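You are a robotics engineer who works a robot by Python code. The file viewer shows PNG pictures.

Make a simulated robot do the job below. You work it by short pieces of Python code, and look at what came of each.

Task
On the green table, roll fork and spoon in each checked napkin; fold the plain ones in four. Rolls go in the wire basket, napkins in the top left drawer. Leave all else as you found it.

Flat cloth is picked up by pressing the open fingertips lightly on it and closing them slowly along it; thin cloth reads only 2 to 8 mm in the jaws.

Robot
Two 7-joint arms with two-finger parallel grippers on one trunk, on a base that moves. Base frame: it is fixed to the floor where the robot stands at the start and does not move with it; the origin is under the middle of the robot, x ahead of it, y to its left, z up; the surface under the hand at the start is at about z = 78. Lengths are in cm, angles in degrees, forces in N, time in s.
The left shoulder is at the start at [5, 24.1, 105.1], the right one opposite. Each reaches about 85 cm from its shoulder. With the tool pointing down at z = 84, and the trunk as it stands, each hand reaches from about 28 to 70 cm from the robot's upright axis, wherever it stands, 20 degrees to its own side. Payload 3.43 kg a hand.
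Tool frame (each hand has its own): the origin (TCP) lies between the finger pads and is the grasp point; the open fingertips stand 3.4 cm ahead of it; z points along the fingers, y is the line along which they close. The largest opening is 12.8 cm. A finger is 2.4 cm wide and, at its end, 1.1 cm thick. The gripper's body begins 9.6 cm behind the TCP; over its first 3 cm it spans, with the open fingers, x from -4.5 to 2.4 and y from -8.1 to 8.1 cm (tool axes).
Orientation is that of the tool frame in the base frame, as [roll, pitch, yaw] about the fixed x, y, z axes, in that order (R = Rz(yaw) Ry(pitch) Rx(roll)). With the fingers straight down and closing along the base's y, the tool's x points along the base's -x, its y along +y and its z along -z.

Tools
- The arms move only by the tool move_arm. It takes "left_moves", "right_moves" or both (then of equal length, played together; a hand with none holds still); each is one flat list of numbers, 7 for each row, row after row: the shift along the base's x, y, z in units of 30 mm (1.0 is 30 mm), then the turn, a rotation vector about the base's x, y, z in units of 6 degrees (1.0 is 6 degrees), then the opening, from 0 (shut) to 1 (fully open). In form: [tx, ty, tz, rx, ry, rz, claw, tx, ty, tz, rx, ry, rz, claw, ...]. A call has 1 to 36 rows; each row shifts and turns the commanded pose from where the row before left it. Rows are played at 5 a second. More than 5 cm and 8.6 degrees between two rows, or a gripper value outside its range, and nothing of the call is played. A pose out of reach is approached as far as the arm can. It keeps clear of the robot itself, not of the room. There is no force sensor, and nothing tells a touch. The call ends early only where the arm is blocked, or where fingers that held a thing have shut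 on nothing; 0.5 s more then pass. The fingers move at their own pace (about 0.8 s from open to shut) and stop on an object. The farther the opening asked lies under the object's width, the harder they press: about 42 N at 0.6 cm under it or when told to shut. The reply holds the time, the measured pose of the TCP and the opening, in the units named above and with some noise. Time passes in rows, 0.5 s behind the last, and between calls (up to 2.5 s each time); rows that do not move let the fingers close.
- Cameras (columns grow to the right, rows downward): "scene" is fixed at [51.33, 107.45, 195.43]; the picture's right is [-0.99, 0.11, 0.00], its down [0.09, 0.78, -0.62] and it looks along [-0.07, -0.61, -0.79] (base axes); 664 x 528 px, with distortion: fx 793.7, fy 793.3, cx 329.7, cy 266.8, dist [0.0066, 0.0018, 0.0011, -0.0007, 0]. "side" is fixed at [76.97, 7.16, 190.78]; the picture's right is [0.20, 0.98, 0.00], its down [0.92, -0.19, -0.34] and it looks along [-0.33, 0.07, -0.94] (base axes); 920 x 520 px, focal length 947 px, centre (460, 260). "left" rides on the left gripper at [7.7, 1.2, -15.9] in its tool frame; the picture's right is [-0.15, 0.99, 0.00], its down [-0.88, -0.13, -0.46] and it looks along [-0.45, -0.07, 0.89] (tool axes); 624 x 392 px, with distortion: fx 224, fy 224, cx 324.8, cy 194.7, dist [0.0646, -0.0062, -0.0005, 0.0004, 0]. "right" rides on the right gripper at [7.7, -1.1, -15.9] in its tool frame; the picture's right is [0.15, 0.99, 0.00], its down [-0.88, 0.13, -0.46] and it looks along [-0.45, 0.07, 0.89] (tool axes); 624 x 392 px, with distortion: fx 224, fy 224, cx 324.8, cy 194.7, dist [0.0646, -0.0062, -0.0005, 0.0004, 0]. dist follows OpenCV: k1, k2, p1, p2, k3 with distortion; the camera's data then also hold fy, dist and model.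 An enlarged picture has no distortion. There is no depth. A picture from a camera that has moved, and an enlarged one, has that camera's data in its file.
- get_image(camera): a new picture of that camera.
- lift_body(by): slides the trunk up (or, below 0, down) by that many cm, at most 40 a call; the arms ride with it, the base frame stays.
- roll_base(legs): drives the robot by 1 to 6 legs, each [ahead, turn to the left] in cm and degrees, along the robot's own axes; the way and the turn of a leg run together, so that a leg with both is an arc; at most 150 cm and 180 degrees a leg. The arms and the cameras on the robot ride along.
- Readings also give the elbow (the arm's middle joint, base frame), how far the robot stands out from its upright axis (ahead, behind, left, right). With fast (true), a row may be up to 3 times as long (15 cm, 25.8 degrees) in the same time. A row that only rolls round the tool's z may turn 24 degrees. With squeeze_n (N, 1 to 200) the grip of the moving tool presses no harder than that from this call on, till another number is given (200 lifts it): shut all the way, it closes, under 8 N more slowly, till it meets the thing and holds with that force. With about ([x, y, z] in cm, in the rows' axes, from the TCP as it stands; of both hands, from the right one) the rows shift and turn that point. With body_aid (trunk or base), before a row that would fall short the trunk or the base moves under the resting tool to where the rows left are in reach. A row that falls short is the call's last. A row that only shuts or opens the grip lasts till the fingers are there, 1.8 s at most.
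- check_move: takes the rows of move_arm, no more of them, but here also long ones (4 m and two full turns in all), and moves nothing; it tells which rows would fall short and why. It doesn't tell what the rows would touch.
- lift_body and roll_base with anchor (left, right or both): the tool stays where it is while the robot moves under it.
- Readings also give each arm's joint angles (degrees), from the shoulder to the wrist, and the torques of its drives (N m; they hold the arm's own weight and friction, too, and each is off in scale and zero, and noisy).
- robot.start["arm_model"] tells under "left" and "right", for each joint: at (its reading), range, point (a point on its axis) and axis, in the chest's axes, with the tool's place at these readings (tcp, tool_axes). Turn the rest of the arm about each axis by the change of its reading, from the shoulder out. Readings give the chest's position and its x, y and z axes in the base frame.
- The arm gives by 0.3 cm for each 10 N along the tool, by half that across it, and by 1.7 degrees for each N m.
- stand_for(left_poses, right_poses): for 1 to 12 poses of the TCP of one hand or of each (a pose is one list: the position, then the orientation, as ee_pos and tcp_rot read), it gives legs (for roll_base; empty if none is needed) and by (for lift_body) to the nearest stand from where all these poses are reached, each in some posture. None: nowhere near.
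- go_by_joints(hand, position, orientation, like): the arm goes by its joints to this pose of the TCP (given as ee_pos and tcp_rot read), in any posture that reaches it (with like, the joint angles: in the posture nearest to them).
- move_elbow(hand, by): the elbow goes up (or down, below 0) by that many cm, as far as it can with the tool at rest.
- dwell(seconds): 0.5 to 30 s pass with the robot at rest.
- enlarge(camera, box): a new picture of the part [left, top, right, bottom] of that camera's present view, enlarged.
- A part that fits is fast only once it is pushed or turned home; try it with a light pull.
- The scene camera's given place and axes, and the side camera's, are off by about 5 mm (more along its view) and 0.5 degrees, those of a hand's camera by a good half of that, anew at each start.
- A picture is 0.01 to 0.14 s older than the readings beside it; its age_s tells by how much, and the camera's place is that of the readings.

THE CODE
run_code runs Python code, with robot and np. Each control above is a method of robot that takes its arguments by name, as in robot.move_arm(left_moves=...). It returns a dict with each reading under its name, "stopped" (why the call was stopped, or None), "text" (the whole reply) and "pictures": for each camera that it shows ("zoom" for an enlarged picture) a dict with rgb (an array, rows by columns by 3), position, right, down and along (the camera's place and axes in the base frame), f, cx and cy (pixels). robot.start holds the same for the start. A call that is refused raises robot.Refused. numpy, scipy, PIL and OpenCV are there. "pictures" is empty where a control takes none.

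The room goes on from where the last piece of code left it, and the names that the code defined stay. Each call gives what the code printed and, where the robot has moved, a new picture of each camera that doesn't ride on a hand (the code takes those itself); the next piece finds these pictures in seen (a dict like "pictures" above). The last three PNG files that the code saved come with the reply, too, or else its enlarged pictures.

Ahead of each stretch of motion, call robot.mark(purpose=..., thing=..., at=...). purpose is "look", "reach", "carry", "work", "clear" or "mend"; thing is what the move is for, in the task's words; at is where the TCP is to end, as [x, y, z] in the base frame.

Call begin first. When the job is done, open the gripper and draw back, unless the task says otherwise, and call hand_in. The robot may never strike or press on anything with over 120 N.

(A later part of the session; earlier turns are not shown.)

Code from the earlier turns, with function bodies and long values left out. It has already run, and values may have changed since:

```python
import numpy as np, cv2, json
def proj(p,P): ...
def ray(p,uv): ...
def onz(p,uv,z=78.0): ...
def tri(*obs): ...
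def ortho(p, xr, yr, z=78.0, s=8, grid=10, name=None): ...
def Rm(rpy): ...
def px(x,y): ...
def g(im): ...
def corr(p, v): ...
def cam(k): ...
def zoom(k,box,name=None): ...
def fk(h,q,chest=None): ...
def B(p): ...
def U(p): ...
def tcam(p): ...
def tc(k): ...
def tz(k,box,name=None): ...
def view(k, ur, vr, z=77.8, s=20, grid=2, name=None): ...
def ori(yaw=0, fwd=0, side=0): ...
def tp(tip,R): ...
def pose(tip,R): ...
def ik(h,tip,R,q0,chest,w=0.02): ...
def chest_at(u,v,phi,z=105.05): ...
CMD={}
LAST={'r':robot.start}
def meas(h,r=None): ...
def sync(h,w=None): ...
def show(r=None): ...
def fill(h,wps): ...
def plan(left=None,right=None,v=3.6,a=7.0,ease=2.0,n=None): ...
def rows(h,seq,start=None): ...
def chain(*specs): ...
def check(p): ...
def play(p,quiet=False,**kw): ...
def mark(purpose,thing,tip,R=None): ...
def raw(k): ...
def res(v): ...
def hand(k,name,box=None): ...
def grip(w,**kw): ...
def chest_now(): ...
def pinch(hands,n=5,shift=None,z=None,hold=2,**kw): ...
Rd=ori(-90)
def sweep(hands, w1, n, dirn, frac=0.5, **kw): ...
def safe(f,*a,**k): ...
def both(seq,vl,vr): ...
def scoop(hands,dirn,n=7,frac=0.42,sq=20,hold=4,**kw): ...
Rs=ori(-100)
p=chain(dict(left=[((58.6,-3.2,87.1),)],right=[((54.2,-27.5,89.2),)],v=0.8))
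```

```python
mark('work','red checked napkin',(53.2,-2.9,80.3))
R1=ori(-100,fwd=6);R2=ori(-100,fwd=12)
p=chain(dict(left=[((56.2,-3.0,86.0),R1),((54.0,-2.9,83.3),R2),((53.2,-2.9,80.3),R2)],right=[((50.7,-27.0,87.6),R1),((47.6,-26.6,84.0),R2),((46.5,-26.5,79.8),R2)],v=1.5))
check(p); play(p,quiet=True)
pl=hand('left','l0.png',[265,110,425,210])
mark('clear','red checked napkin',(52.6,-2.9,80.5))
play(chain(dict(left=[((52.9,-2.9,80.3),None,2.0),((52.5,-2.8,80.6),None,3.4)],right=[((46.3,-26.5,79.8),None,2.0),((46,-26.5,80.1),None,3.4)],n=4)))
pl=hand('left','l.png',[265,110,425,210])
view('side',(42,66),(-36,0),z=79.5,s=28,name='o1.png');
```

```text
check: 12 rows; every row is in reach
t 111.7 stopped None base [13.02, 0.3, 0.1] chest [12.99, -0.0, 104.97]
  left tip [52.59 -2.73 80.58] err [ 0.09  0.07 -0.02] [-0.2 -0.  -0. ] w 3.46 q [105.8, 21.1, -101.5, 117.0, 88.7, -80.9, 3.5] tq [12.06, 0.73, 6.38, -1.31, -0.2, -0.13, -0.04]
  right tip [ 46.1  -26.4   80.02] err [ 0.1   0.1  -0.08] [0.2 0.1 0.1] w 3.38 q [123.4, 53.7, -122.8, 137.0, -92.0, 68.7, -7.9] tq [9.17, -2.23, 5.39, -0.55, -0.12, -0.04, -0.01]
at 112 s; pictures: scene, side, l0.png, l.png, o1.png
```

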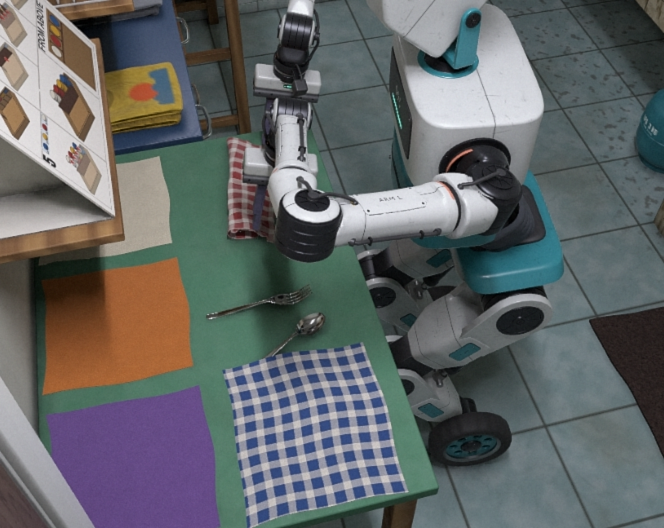

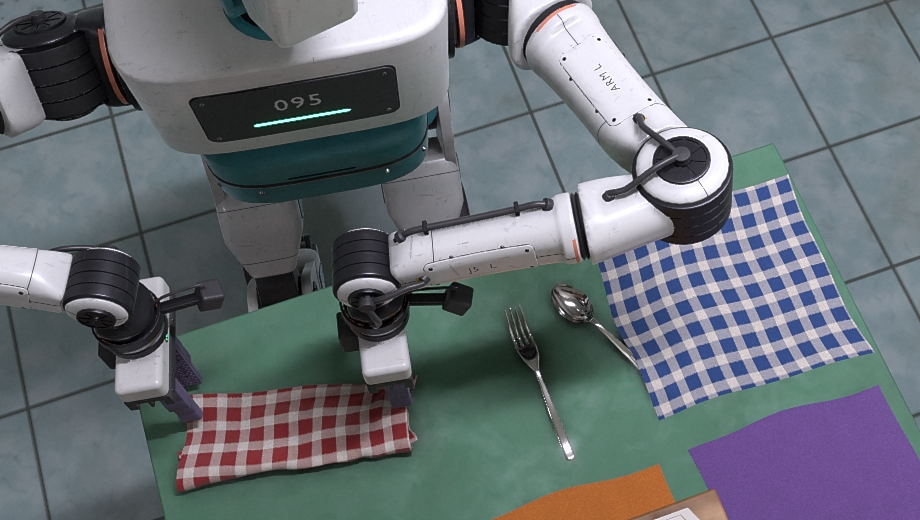

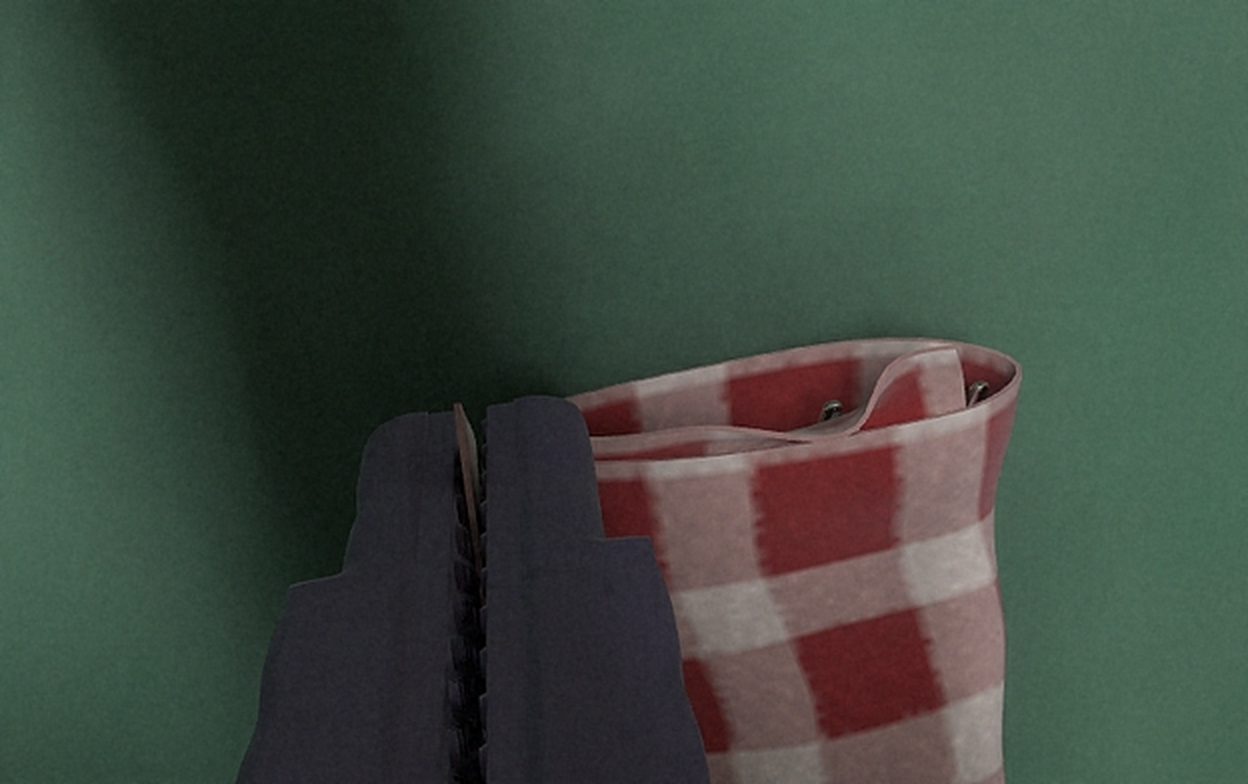

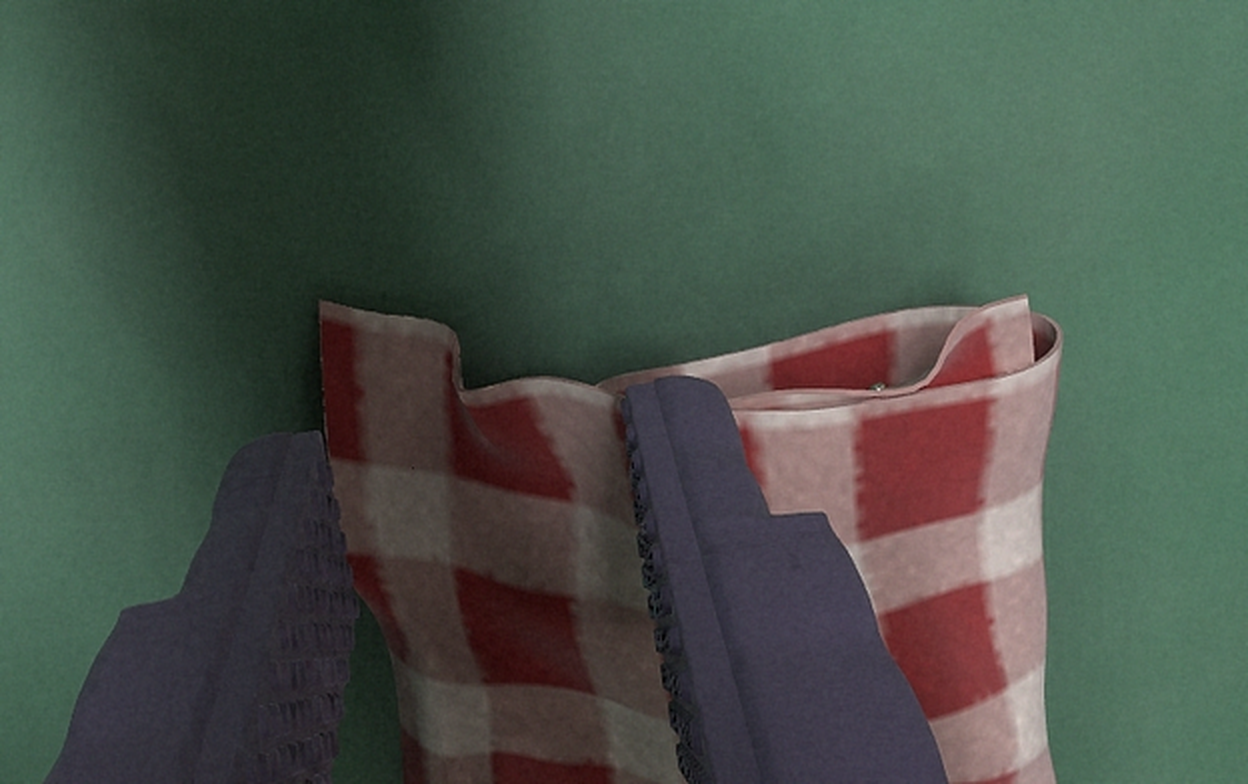

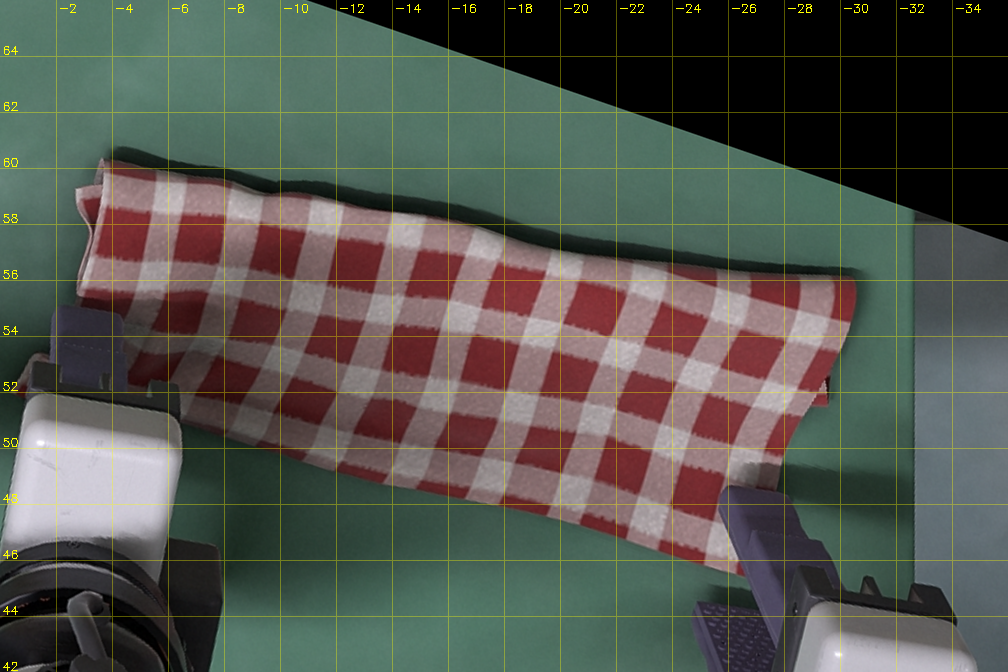

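```python
mark('reach','red roll',(55.8,-14.2,78.2))
p=chain(dict(left=[((52.2,-2,84),ori(-98,fwd=6)),((52,7,87),ori(-75)),((52,17,88),ori(-45),4.0)],
             right=[((46,-26.4,83.5),ori(-100,fwd=7)),((50,-22,86),ori(-100),6.0),((55.5,-14.6,84),ori(-101),7.6)],v=3.0),
        dict(right=[((55.5,-14.3,78.2),None,7.4)],v=1.6))
check(p); play(p)
hand('right','r0.png',[165,0,485,200])
t,R,w=CMD['right']
play({'right':[[t+np.array([0.5*min(i,6)/6,0,0]),R,x] for i,x in enumerate([6.3,5.2,4.1,3.0,1.9,0,0,0,0],1)]},squeeze_n=25)
hand('right','r.png',[165,0,485,200])
view('side',(42,66),(-36,0),z=79.5,s=28,name='o1.png');
```

```text
check: 17 rows; every row is in reach
t 115.6 stopped None base [13.02, 0.3, 0.1] chest [12.98, -0.0, 105.0]
  left tip [52.07 17.03 87.99] err [ 0.07  0.03 -0.01] [-0.   0.1  0. ] w 3.96 q [115.4, 59.5, -99.0, 122.5, 108.0, -94.2, 25.7] tq [8.94, -2.79, 5.88, -1.62, -0.05, 0.0, -0.02]
  right tip [ 55.56 -14.16  78.14] err [ 0.06  0.14 -0.06] [ 0.2 -0.  -0. ] w 7.42 q [111.6, 19.1, -116.5, 98.5, -71.3, 69.0, -15.8] tq [13.18, 0.98, 5.7, -1.02, -0.07, 0.02, 0.0]
t 119.6 stopped None base [13.02, 0.3, 0.1] chest [12.98, -0.0, 105.02]
  left tip [52.06 17.02 87.98] err [ 0.06  0.02 -0.02] [-0.1  0.2  0. ] w 3.96 q [115.4, 59.5, -99.0, 122.5, 107.9, -94.1, 25.7] tq [9.38, -2.3, 5.92, -1.84, -0.06, -0.06, -0.01]
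  right tip [ 56.06 -14.2   78.15] err [ 0.06  0.1  -0.05] [-0.  -0.1 -0.1] w 1.12 q [111.9, 18.3, -117.2, 97.3, -70.5, 68.8, -16.7] tq [13.01, 0.15, 5.48, -1.47, -0.17, -0.11, -0.02]
at 120 s; pictures: scene, side, r0.png, r.png, o1.png
```

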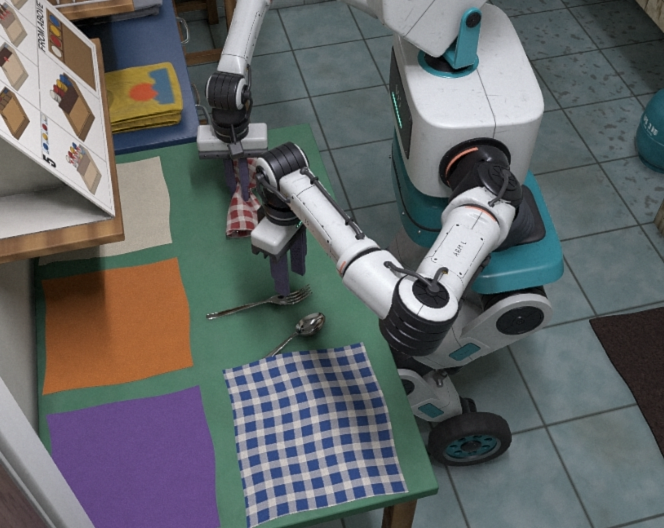

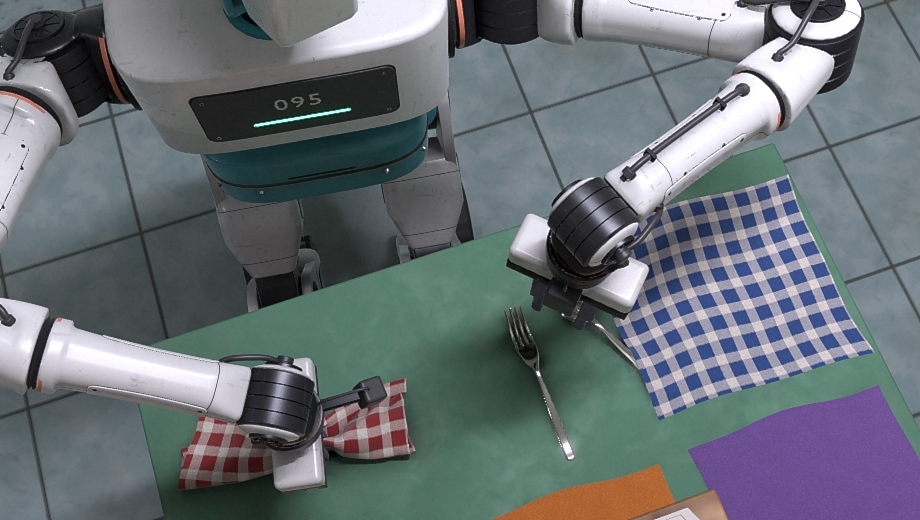

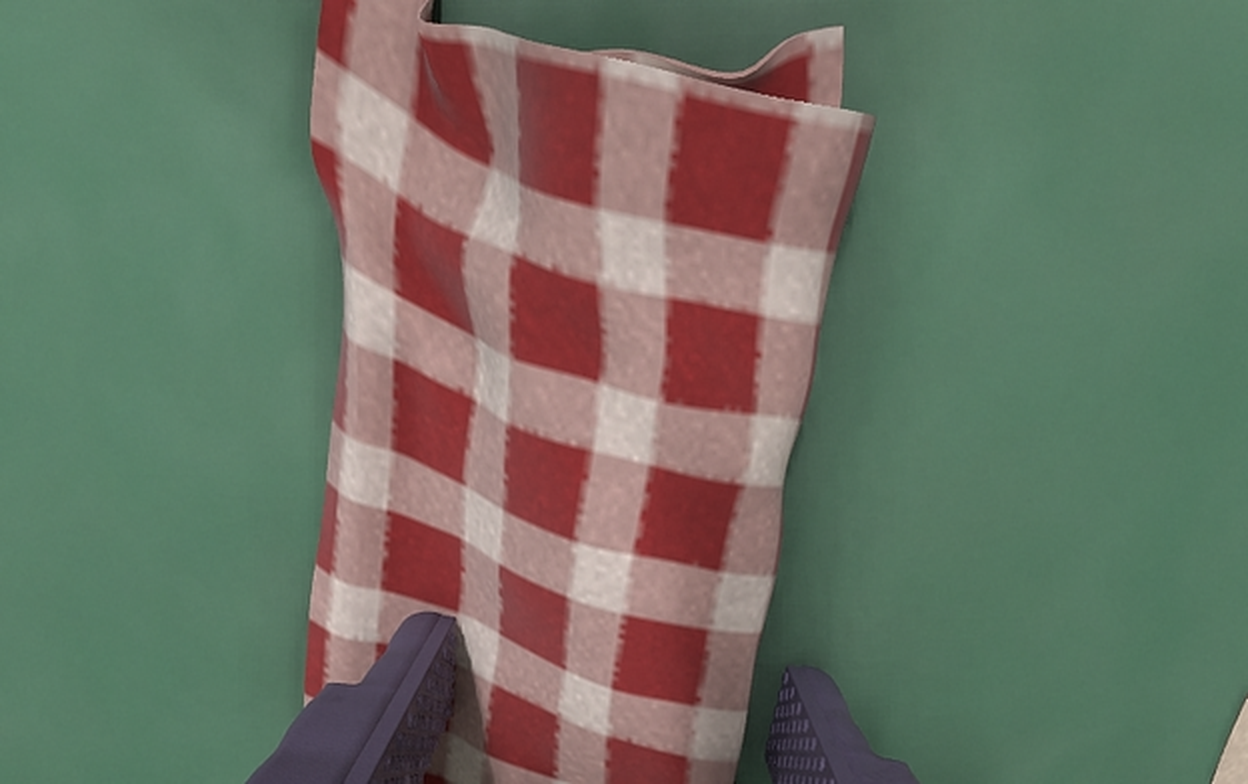

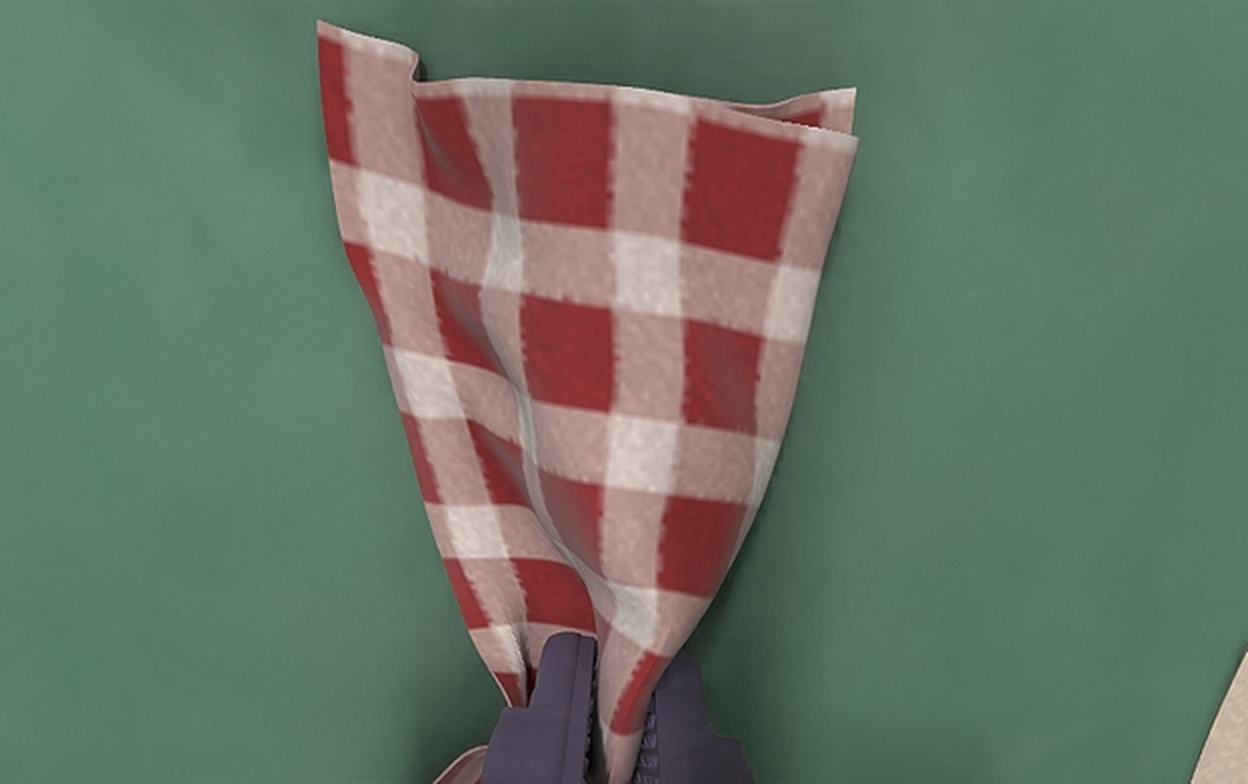

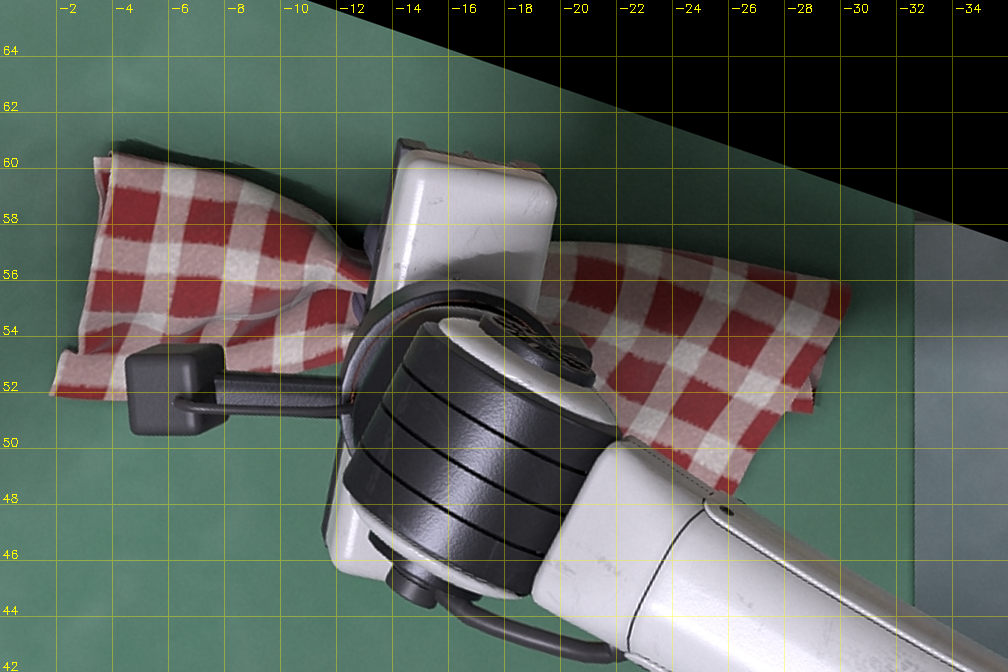

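```python
mark('carry','red roll',(56.5,-15,87))
play(chain(dict(right=[((56.2,-14.3,81.5),),((56.5,-15,87),ori(-98))],v=1.6)))
hand('right','r.png',[165,0,485,200]);pe=tz('scene',[180,120,300,240],'z1.png')
view('side',(44,68),(-36,0),z=87,s=28,name='o1.png');
```

```text
t 121.6 stopped None base [13.02, 0.3, 0.1] chest [13.0, -0.0, 105.02]
  left tip [52.08 17.02 87.98] err [ 0.08  0.02 -0.02] [-0.1  0.2  0. ] w 3.96 q [115.4, 59.5, -99.0, 122.5, 108.0, -94.2, 25.7] tq [9.37, -2.46, 5.71, -1.77, -0.07, -0.03, -0.02]
  right tip [ 56.59 -14.91  86.92] err [ 0.09  0.09 -0.08] [-0.2 -0.2 -0.2] w 1.12 q [118.6, 20.5, -110.7, 94.1, -64.0, 79.4, -23.6] tq [13.84, 0.02, 6.45, -2.34, 0.05, 0.04, -0.02]
at 122 s; pictures: scene, side, r.png, z1.png, o1.png
```

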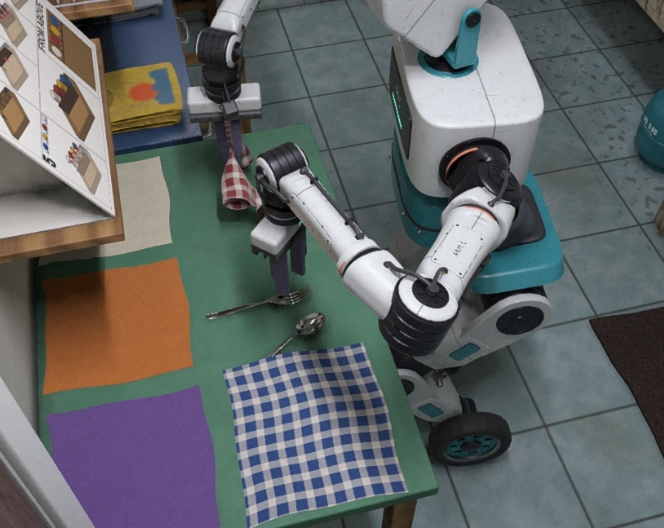

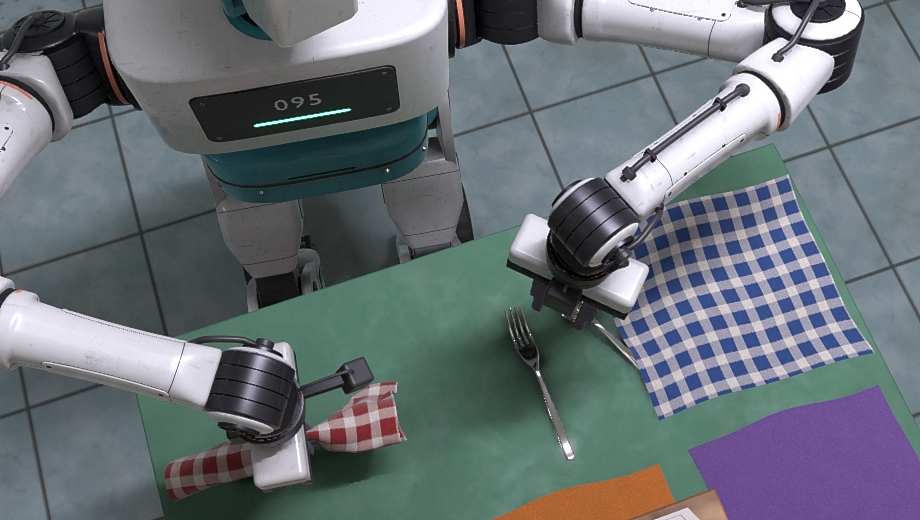

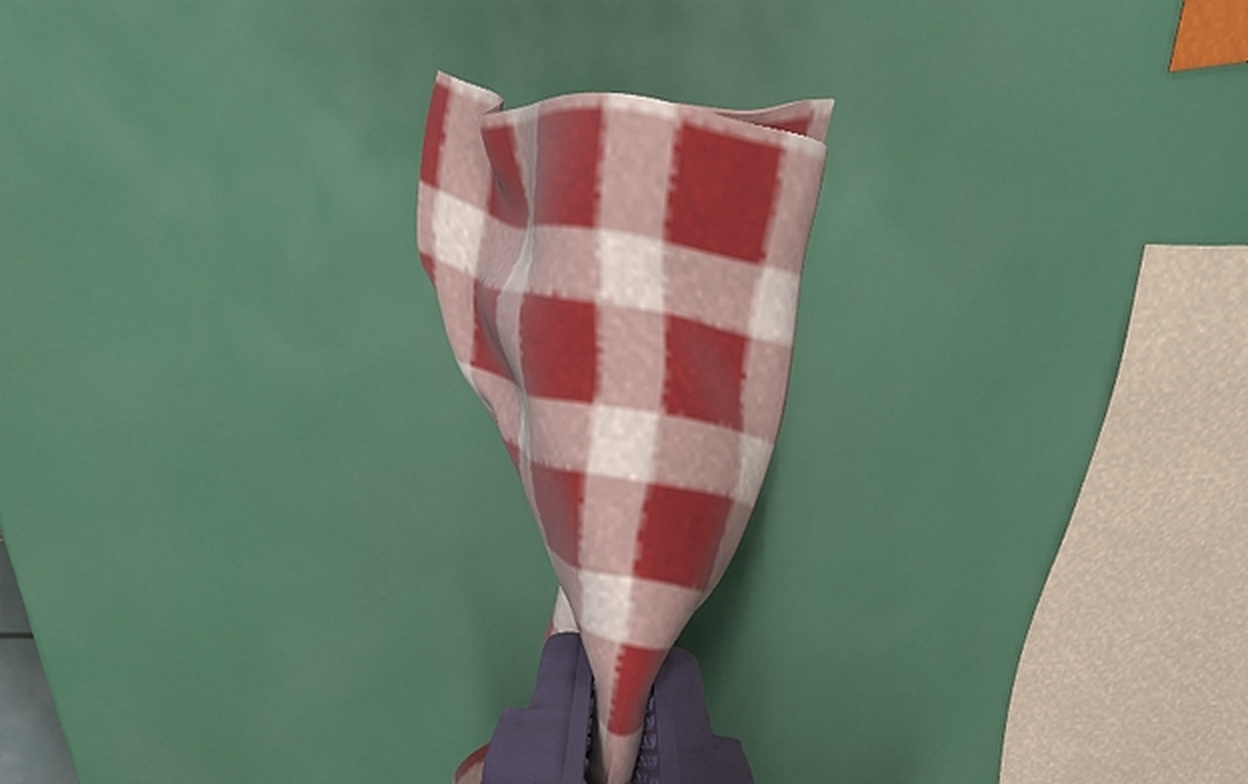

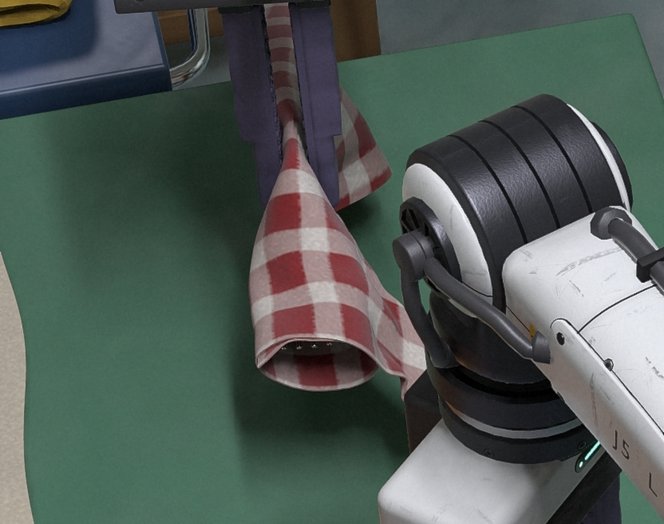

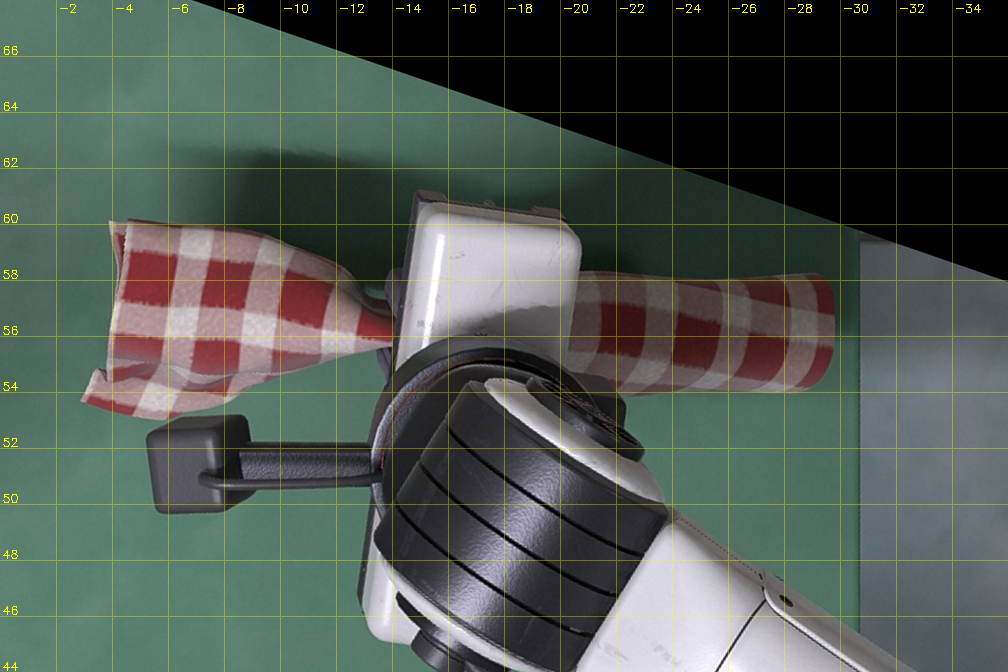

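```python
mark('carry','red roll',(55,-44,124))
LAST['r']=robot.lift_body(by=17); sync('left');sync('right'); show()
p=chain(dict(right=[((55.5,-26,114),ori(-95,fwd=4)),((56,-44,124),ori(-90,fwd=18))],v=3.6))
check(p); play(p)
pb1=hand('right','r.png')
```

```text
t 124.4 stopped None base [13.02, 0.3, 0.1] chest [13.02, -0.0, 122.06]
  left tip [ 52.1   17.03 104.87] err [0. 0. 0.] [0. 0. 0.] w 3.96 q [116.4, 59.4, -100.5, 122.6, 108.1, -93.4, 25.6] tq [9.73, -3.1, 6.22, -2.1, 0.05, -0.1, -0.05]
  right tip [ 56.63 -14.92 103.76] err [0. 0. 0.] [0. 0. 0.] w 1.12 q [119.0, 20.2, -111.6, 94.1, -63.5, 78.6, -23.8] tq [14.47, 0.5, 6.49, -2.6, 0.13, 0.05, -0.05]
check: 12 rows; every row is in reach
t 127.4 stopped None base [13.02, 0.3, 0.1] chest [13.01, -0.0, 122.05]
  left tip [ 52.1   17.01 104.93] err [ 0.   -0.02  0.06] [-0.1 -0.1  0. ] w 3.96 q [116.5, 59.4, -100.4, 122.5, 108.2, -93.5, 25.5] tq [9.39, -3.11, 5.95, -2.04, -0.07, -0.04, -0.01]
  right tip [ 55.95 -44.01 124.15] err [-0.05 -0.01  0.15] [0.1 0.1 0.3] w 1.12 q [140.0, 58.1, -106.7, 87.7, -71.4, 100.4, -68.7] tq [10.44, -6.93, 6.15, -1.7, -0.16, -0.35, 0.05]
at 127 s; pictures: scene, side, r.png
```

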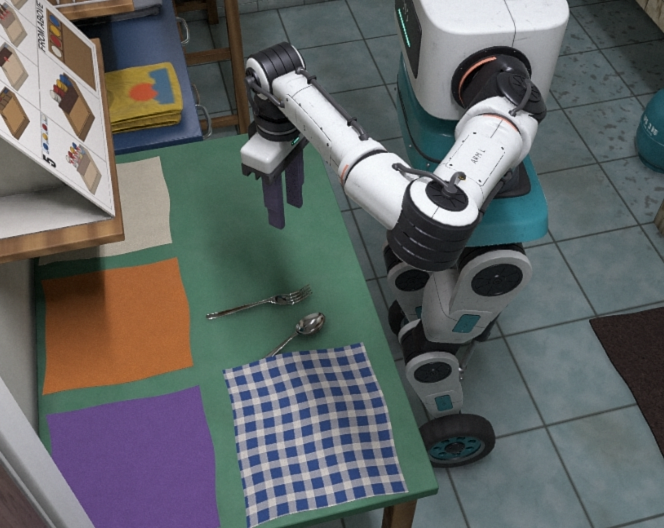

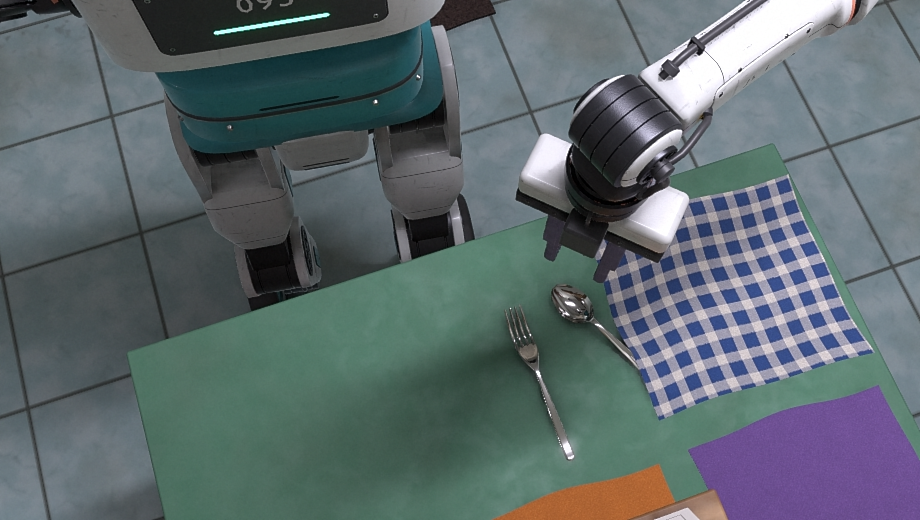

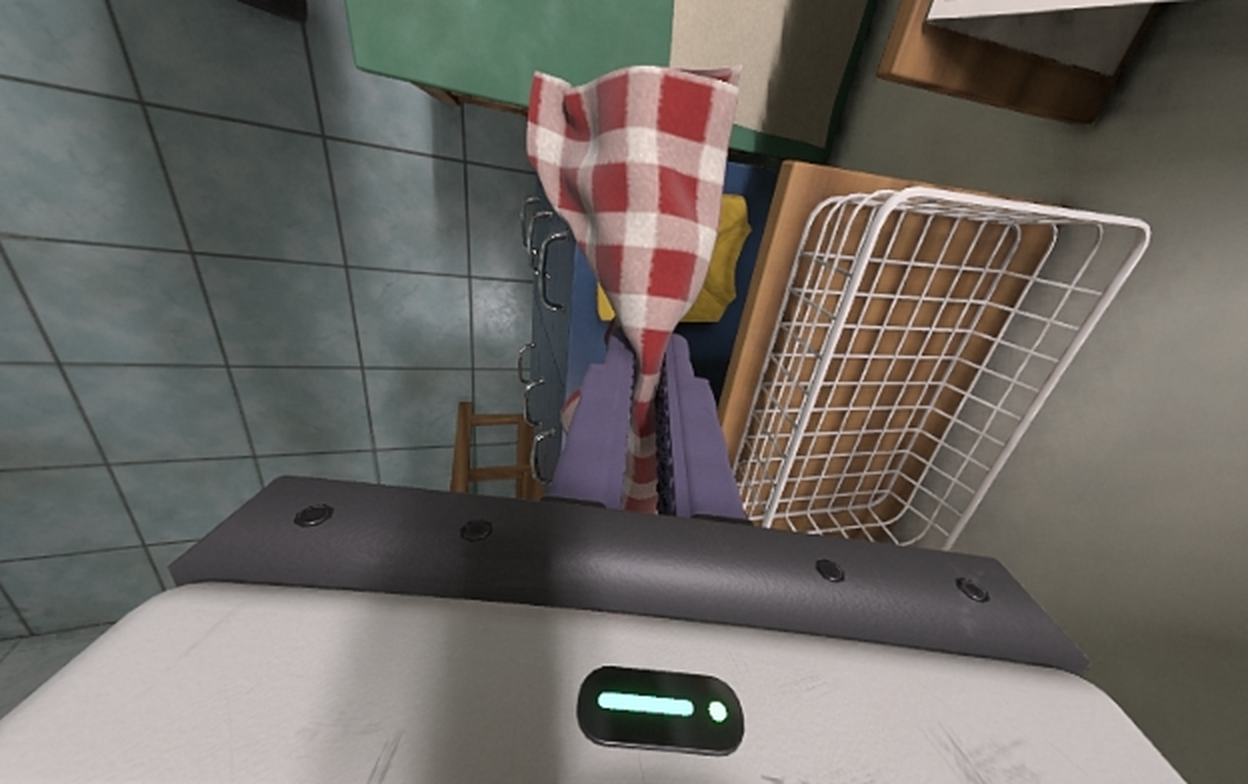

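```python
pc=tz('scene',[30,0,180,120],'z1.png')
pz=hand('right','r.png',[340,70,600,290])
print('shelf2 corner',tri((pb1,(392.5,80)),(pc,(456,27))))
print('shelf1 corner',onz(pb1,(439,37),108.3), 'cam',pb1['position'])
```

```text
shelf2 corner (array([ 69.04, -34.81, 110.99]), [0.04, 0.04])
shelf1 corner [ 76.48862952 -28.54962709 108.3       ] cam [ 49.25471513 -36.12329297 142.13655093]
at 128 s; pictures: z1.png, r.png
```

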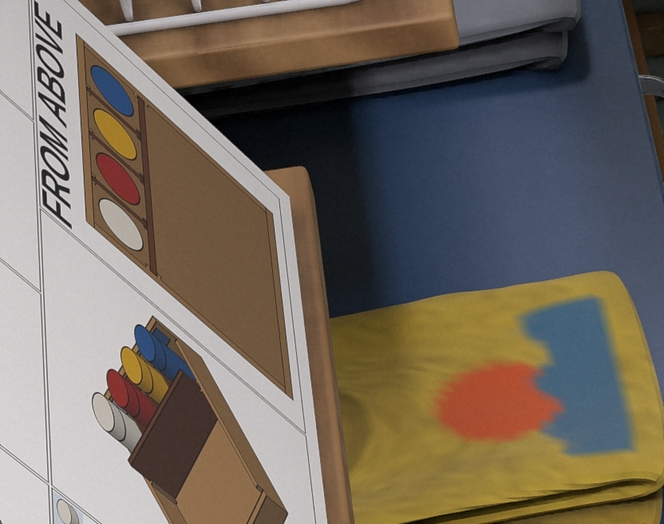

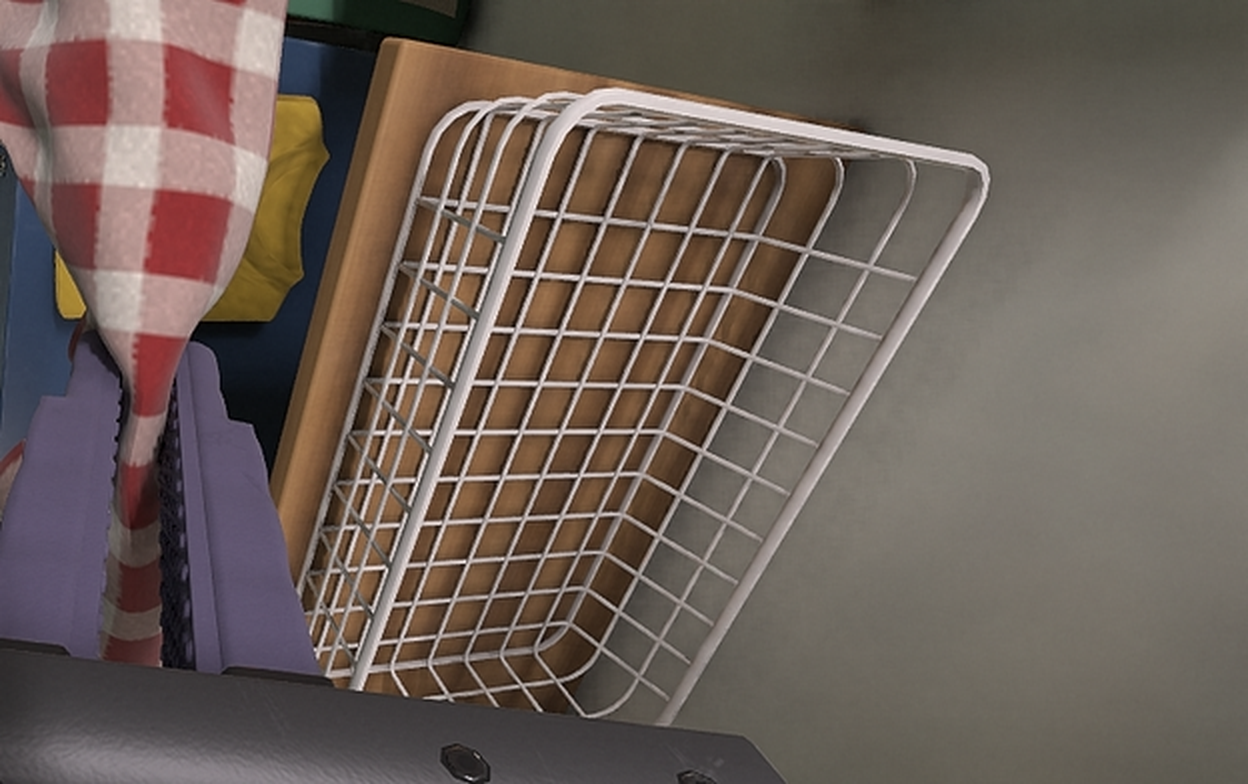

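```python
h2=lambda a,b:(a/2,b/2)
for nm,q in (('floor front1',(419,199)),('floor back1',(758,237)),('floor front5',(350,435)),('floor back5',(663,429)),('floor front8',(308,572)),('floor back10',(567,623)),('floor right',(538,651)),('floor right2',(393,669)),('floor left',(587,128))):
    print(nm,onz(pz,h2(*q),111.4).round(1))
for z in (119,120,121,122,123):
    print(z,[onz(pz,h2(*q),z).round(1)[:2] for q in ((510,242),(918,279),(434,452),(818,445),(672,700),(780,128))])
```

```text
floor front1 [ 72.6 -40.8 111.4]
floor back1 [ 94.4 -40.8 111.4]
floor front5 [ 72.6 -52.6 111.4]
floor back5 [ 94.4 -52.3 111.4]
floor front8 [ 72.6 -61.1 111.4]
floor back10 [ 94.4 -67.2 111.4]
floor right [ 92.9 -69.5 111.4]
floor right2 [ 81.1 -69.5 111.4]
floor left [ 80.3 -36.9 111.4]
119 [array([ 71.1, -40.7]), array([ 94.6, -40.7]), array([ 71.1, -49.3]), array([ 94.5, -49.3]), array([ 95.1, -66.7]), array([ 81.6, -35.7])]
120 [array([ 70.2, -40.5]), array([ 92.6, -40.5]), array([ 70.1, -48.7]), array([ 92.6, -48.7]), array([ 93.2, -65.4]), array([ 80.2, -35.7])]
121 [array([ 69.2, -40.3]), array([ 90.7, -40.3]), array([ 69.2, -48.2]), array([ 90.6, -48.1]), array([ 91.2, -64.1]), array([ 78.8, -35.7])]
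122 [array([ 68.3, -40.1]), array([ 88.7, -40.1]), array([ 68.2, -47.6]), array([ 88.7, -47.6]), array([ 89.2, -62.8]), array([ 77.4, -35.7])]
123 [array([ 67.3, -39.9]), array([ 86.7, -39.9]), array([ 67.3, -47. ]), array([ 86.7, -47. ]), array([ 87.2, -61.4]), array([ 76. , -35.7])]
at 128 s; pictures: none, as the robot has not moved
```

```python
mark('carry','red roll',(84.5,-50.8,112.6))
LAST['r']=robot.roll_base(legs=[[0,23]],anchor='right'); print(LAST['r']['stopped']); sync('left');sync('right'); show()
pin=dict(right=[((66,-48.5,126),ori(-90,fwd=27)),((79,-50.6,125.5),ori(-90,fwd=36)),((88,-50.8,119.5),ori(-90,fwd=37))],v=3.2)
pdn=dict(right=[((89,-50.8,116.8),ori(-90,fwd=35)),((86.5,-50.8,114.2),ori(-90,fwd=29)),((84.3,-50.8,112.7),ori(-90,fwd=22))],v=1.2,a=4)
check(chain(pin,pdn));
```

```text
None
t 130.9 stopped None base [13.02, -0.13, 14.6] chest [13.01, -0.01, 121.94]
  left tip [ 46.01  26.33 104.97] err [0. 0. 0.] [0. 0. 0.] w 3.96 q [116.3, 59.4, -99.9, 122.5, 108.3, -93.7, 25.7] tq [8.89, -2.27, 6.18, -1.69, -0.09, 0.03, -0.05]
  right tip [ 56.11 -43.86 124.09] err [0. 0. 0.] [0. 0. 0.] w 1.12 q [157.2, 77.3, -112.1, 97.6, -77.7, 115.3, -63.3] tq [5.72, -10.33, 5.56, -0.87, -0.17, -0.39, 0.04]
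check: 23 rows; every row is in reach
at 131 s; pictures: scene, side
```

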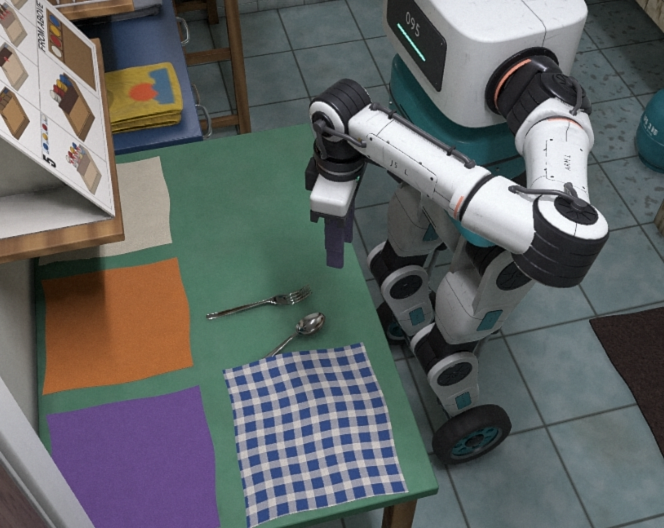

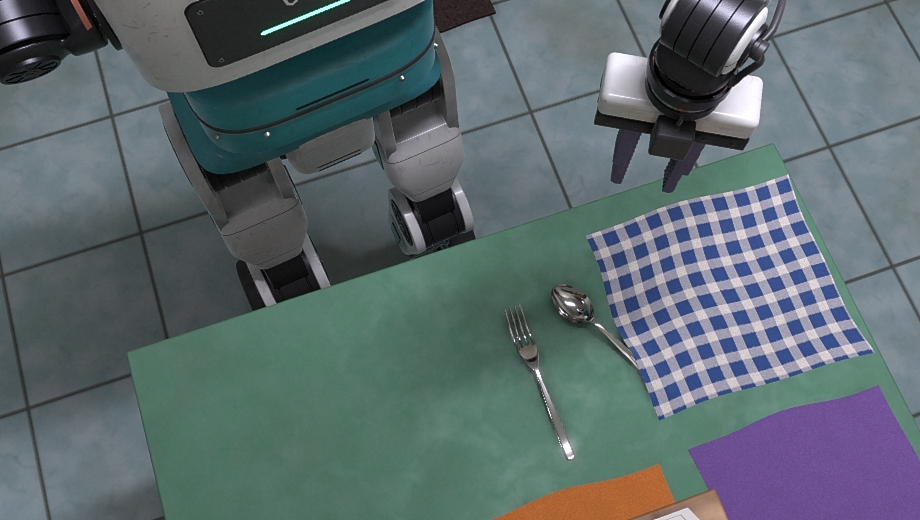

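```python
mark('carry','red roll',(84.3,-50.8,112.7),ori(-90,fwd=22))
play(chain(pin))
pb2=hand('right','r.png')
print(LAST['r']['right_elbow'])
```

```text
t 133.9 stopped None base [13.02, -0.13, 14.6] chest [13.0, -0.01, 121.89]
  left tip [ 45.99  26.34 104.98] err [-0.02  0.    0.01] [0. 0. 0.] w 3.96 q [116.4, 59.4, -99.8, 122.5, 108.4, -93.8, 25.7] tq [9.05, -2.37, 5.78, -2.01, -0.03, -0.05, -0.06]
  right tip [ 87.98 -50.79 119.43] err [-0.02  0.01 -0.07] [ 0. -0.  0.] w 1.12 q [116.6, 44.1, -107.9, 26.9, -74.7, 71.1, -102.5] tq [14.8, -5.53, 4.1, -0.66, 0.25, -0.77, -0.04]
[49.8, -36.2, 131.9]
at 134 s; pictures: scene, side, r.png
```

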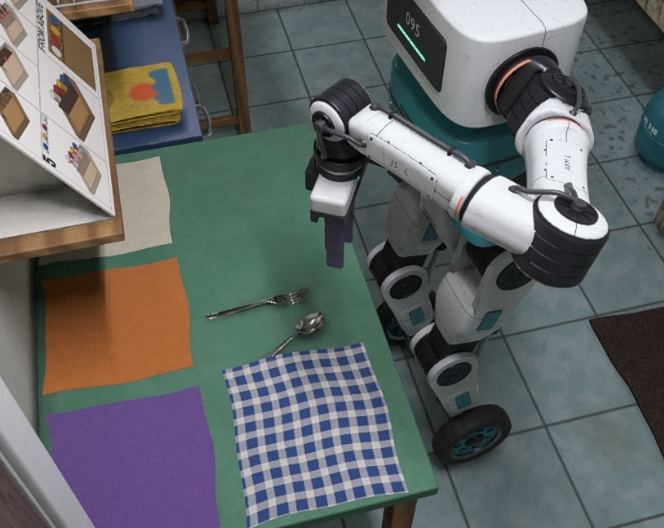

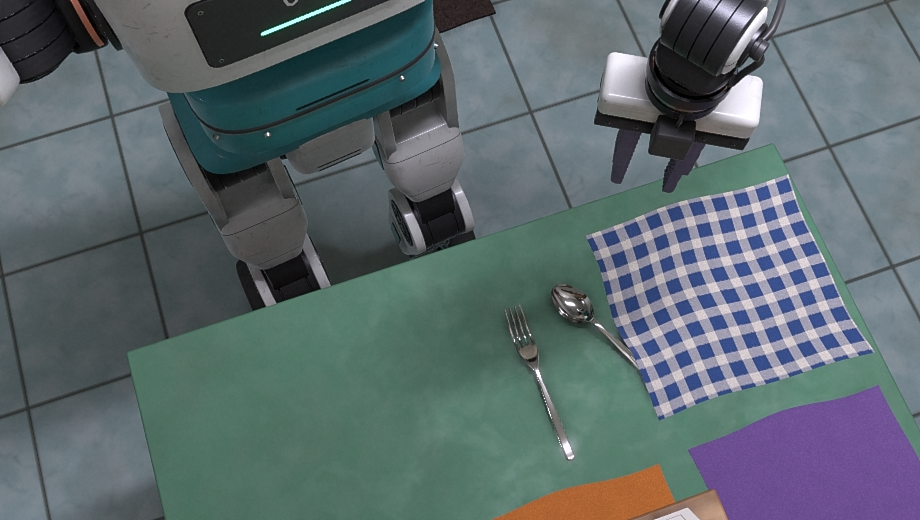

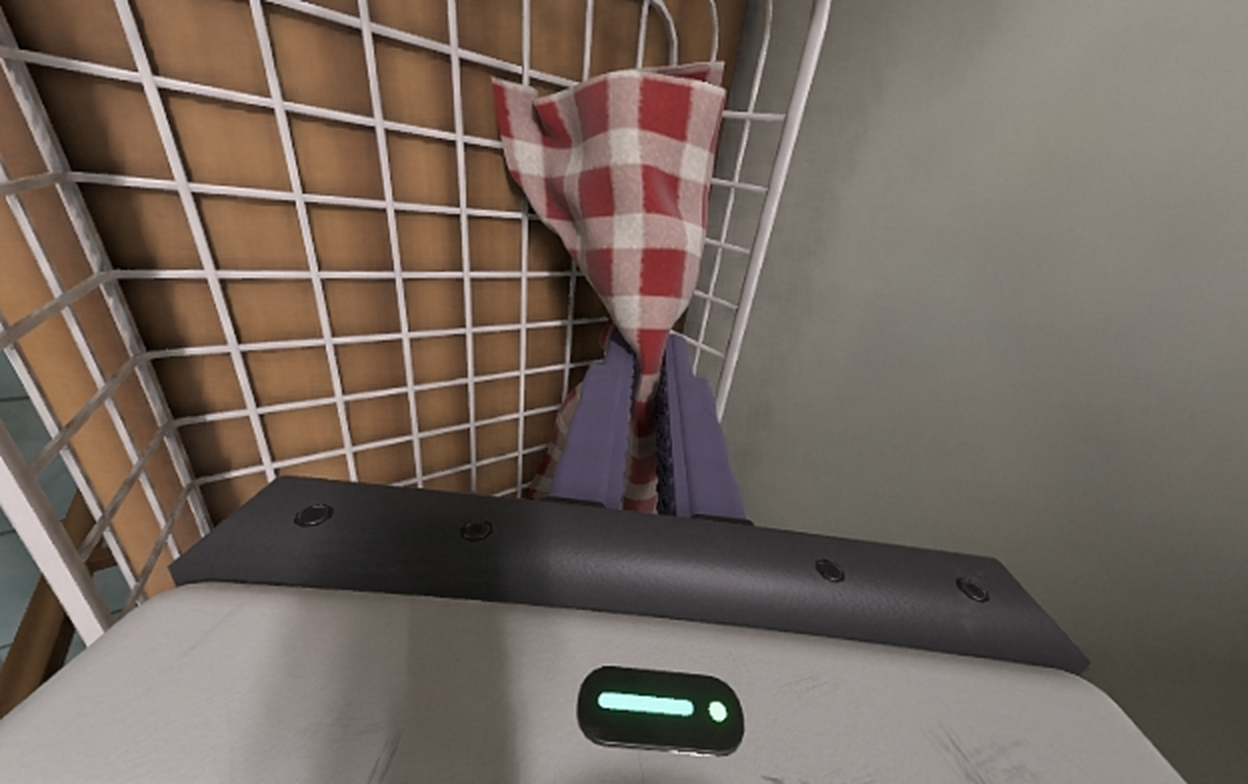

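```python
print('back rim',tri((pb2,h2(783,118)),(pz,h2(918,279))),tri((pb2,h2(768,188)),(pz,h2(883,338))))
for q in ((65,177),(108,275),(145,355),(18,55)): print(q,onz(pb2,h2(*q),111.4).round(1))
print(tri((pb2,h2(65,177)),(pz,h2(404,264))),tri((pb2,h2(108,275)),(pz,h2(386,325))))
```

```text
back rim (array([ 93.61, -40.61, 119.47]), [0.04, 0.04]) (array([ 93.65, -43.32, 119.52]), [0.06, 0.06])
(65, 177) [ 71.6 -46.4 111.4]
(108, 275) [ 71.6 -49.3 111.4]
(145, 355) [ 71.7 -52.2 111.4]
(18, 55) [ 71.7 -43.4 111.4]
(array([ 72.  , -44.83, 112.49]), [1.38, 1.38]) (array([ 72.03, -47.58, 112.68]), [1.3, 1.3])
at 134 s; pictures: none, as the robot has not moved
```

```python
print(tri((pb2,h2(18,55)),(pz,h2(404,264))),tri((pb2,h2(65,177)),(pz,h2(386,325))),tri((pb2,h2(108,275)),(pz,h2(369,381))),tri((pb2,h2(145,355)),(pz,h2(350,435))))
for q in ((145,75),(183,187),(215,274)): print(onz(pb2,h2(*q),112.4).round(1))
print('front rim',[onz(pb2,h2(*q),119.5).round(1) for q in ((15,500),(90,630))], onz(pz,h2(434,452),119.5).round(1))
```

```text
(array([ 71.93, -43.42, 112.52]), [0.0, 0.0]) (array([ 71.85, -46.21, 112.65]), [0.01, 0.01]) (array([ 71.86, -48.99, 112.62]), [0.04, 0.04]) (array([ 71.89, -51.9 , 112.37]), [0.12, 0.12])
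[ 74.  -43.3 112.4]
[ 74.1 -46.2 112.4]
[ 74.2 -49.  112.4]
front rim [array([ 70.6, -52.1, 119.5]), array([ 70.5, -56.6, 119.5])] [ 70.6 -49.  119.5]
at 134 s; pictures: none, as the robot has not moved
```

```python
pdn=dict(right=[((88.6,-50.6,117.6),ori(-90,fwd=35)),((86.3,-50.5,115.3),ori(-90,fwd=29)),((83.8,-50.5,113.9),ori(-90,fwd=22))],v=1.0,a=3)
mark('carry','red roll',(83.8,-50.5,113.9),ori(-90,fwd=22))
p=chain(pdn); check(p); play(p)
hand('right','r.png',[165,0,485,260]);
```

```text
check: 11 rows; every row is in reach
t 136.3 stopped None base [13.02, -0.13, 14.6] chest [13.0, 0.0, 121.89]
  left tip [ 46.    26.36 104.97] err [-0.02  0.02  0.  ] [0. 0. 0.] w 3.96 q [116.3, 59.4, -99.8, 122.5, 108.4, -93.8, 25.7] tq [9.34, -2.76, 6.09, -1.63, -0.06, -0.03, -0.02]
  right tip [ 83.79 -50.4  113.92] err [-0.01  0.1   0.02] [ 0.  -0.   0.1] w 1.12 q [110.7, 35.3, -108.2, 9.5, -73.7, 84.8, -109.9] tq [14.95, -3.81, 1.53, -0.56, 0.03, -0.25, -0.03]
at 136 s; pictures: scene, side, r.png
```

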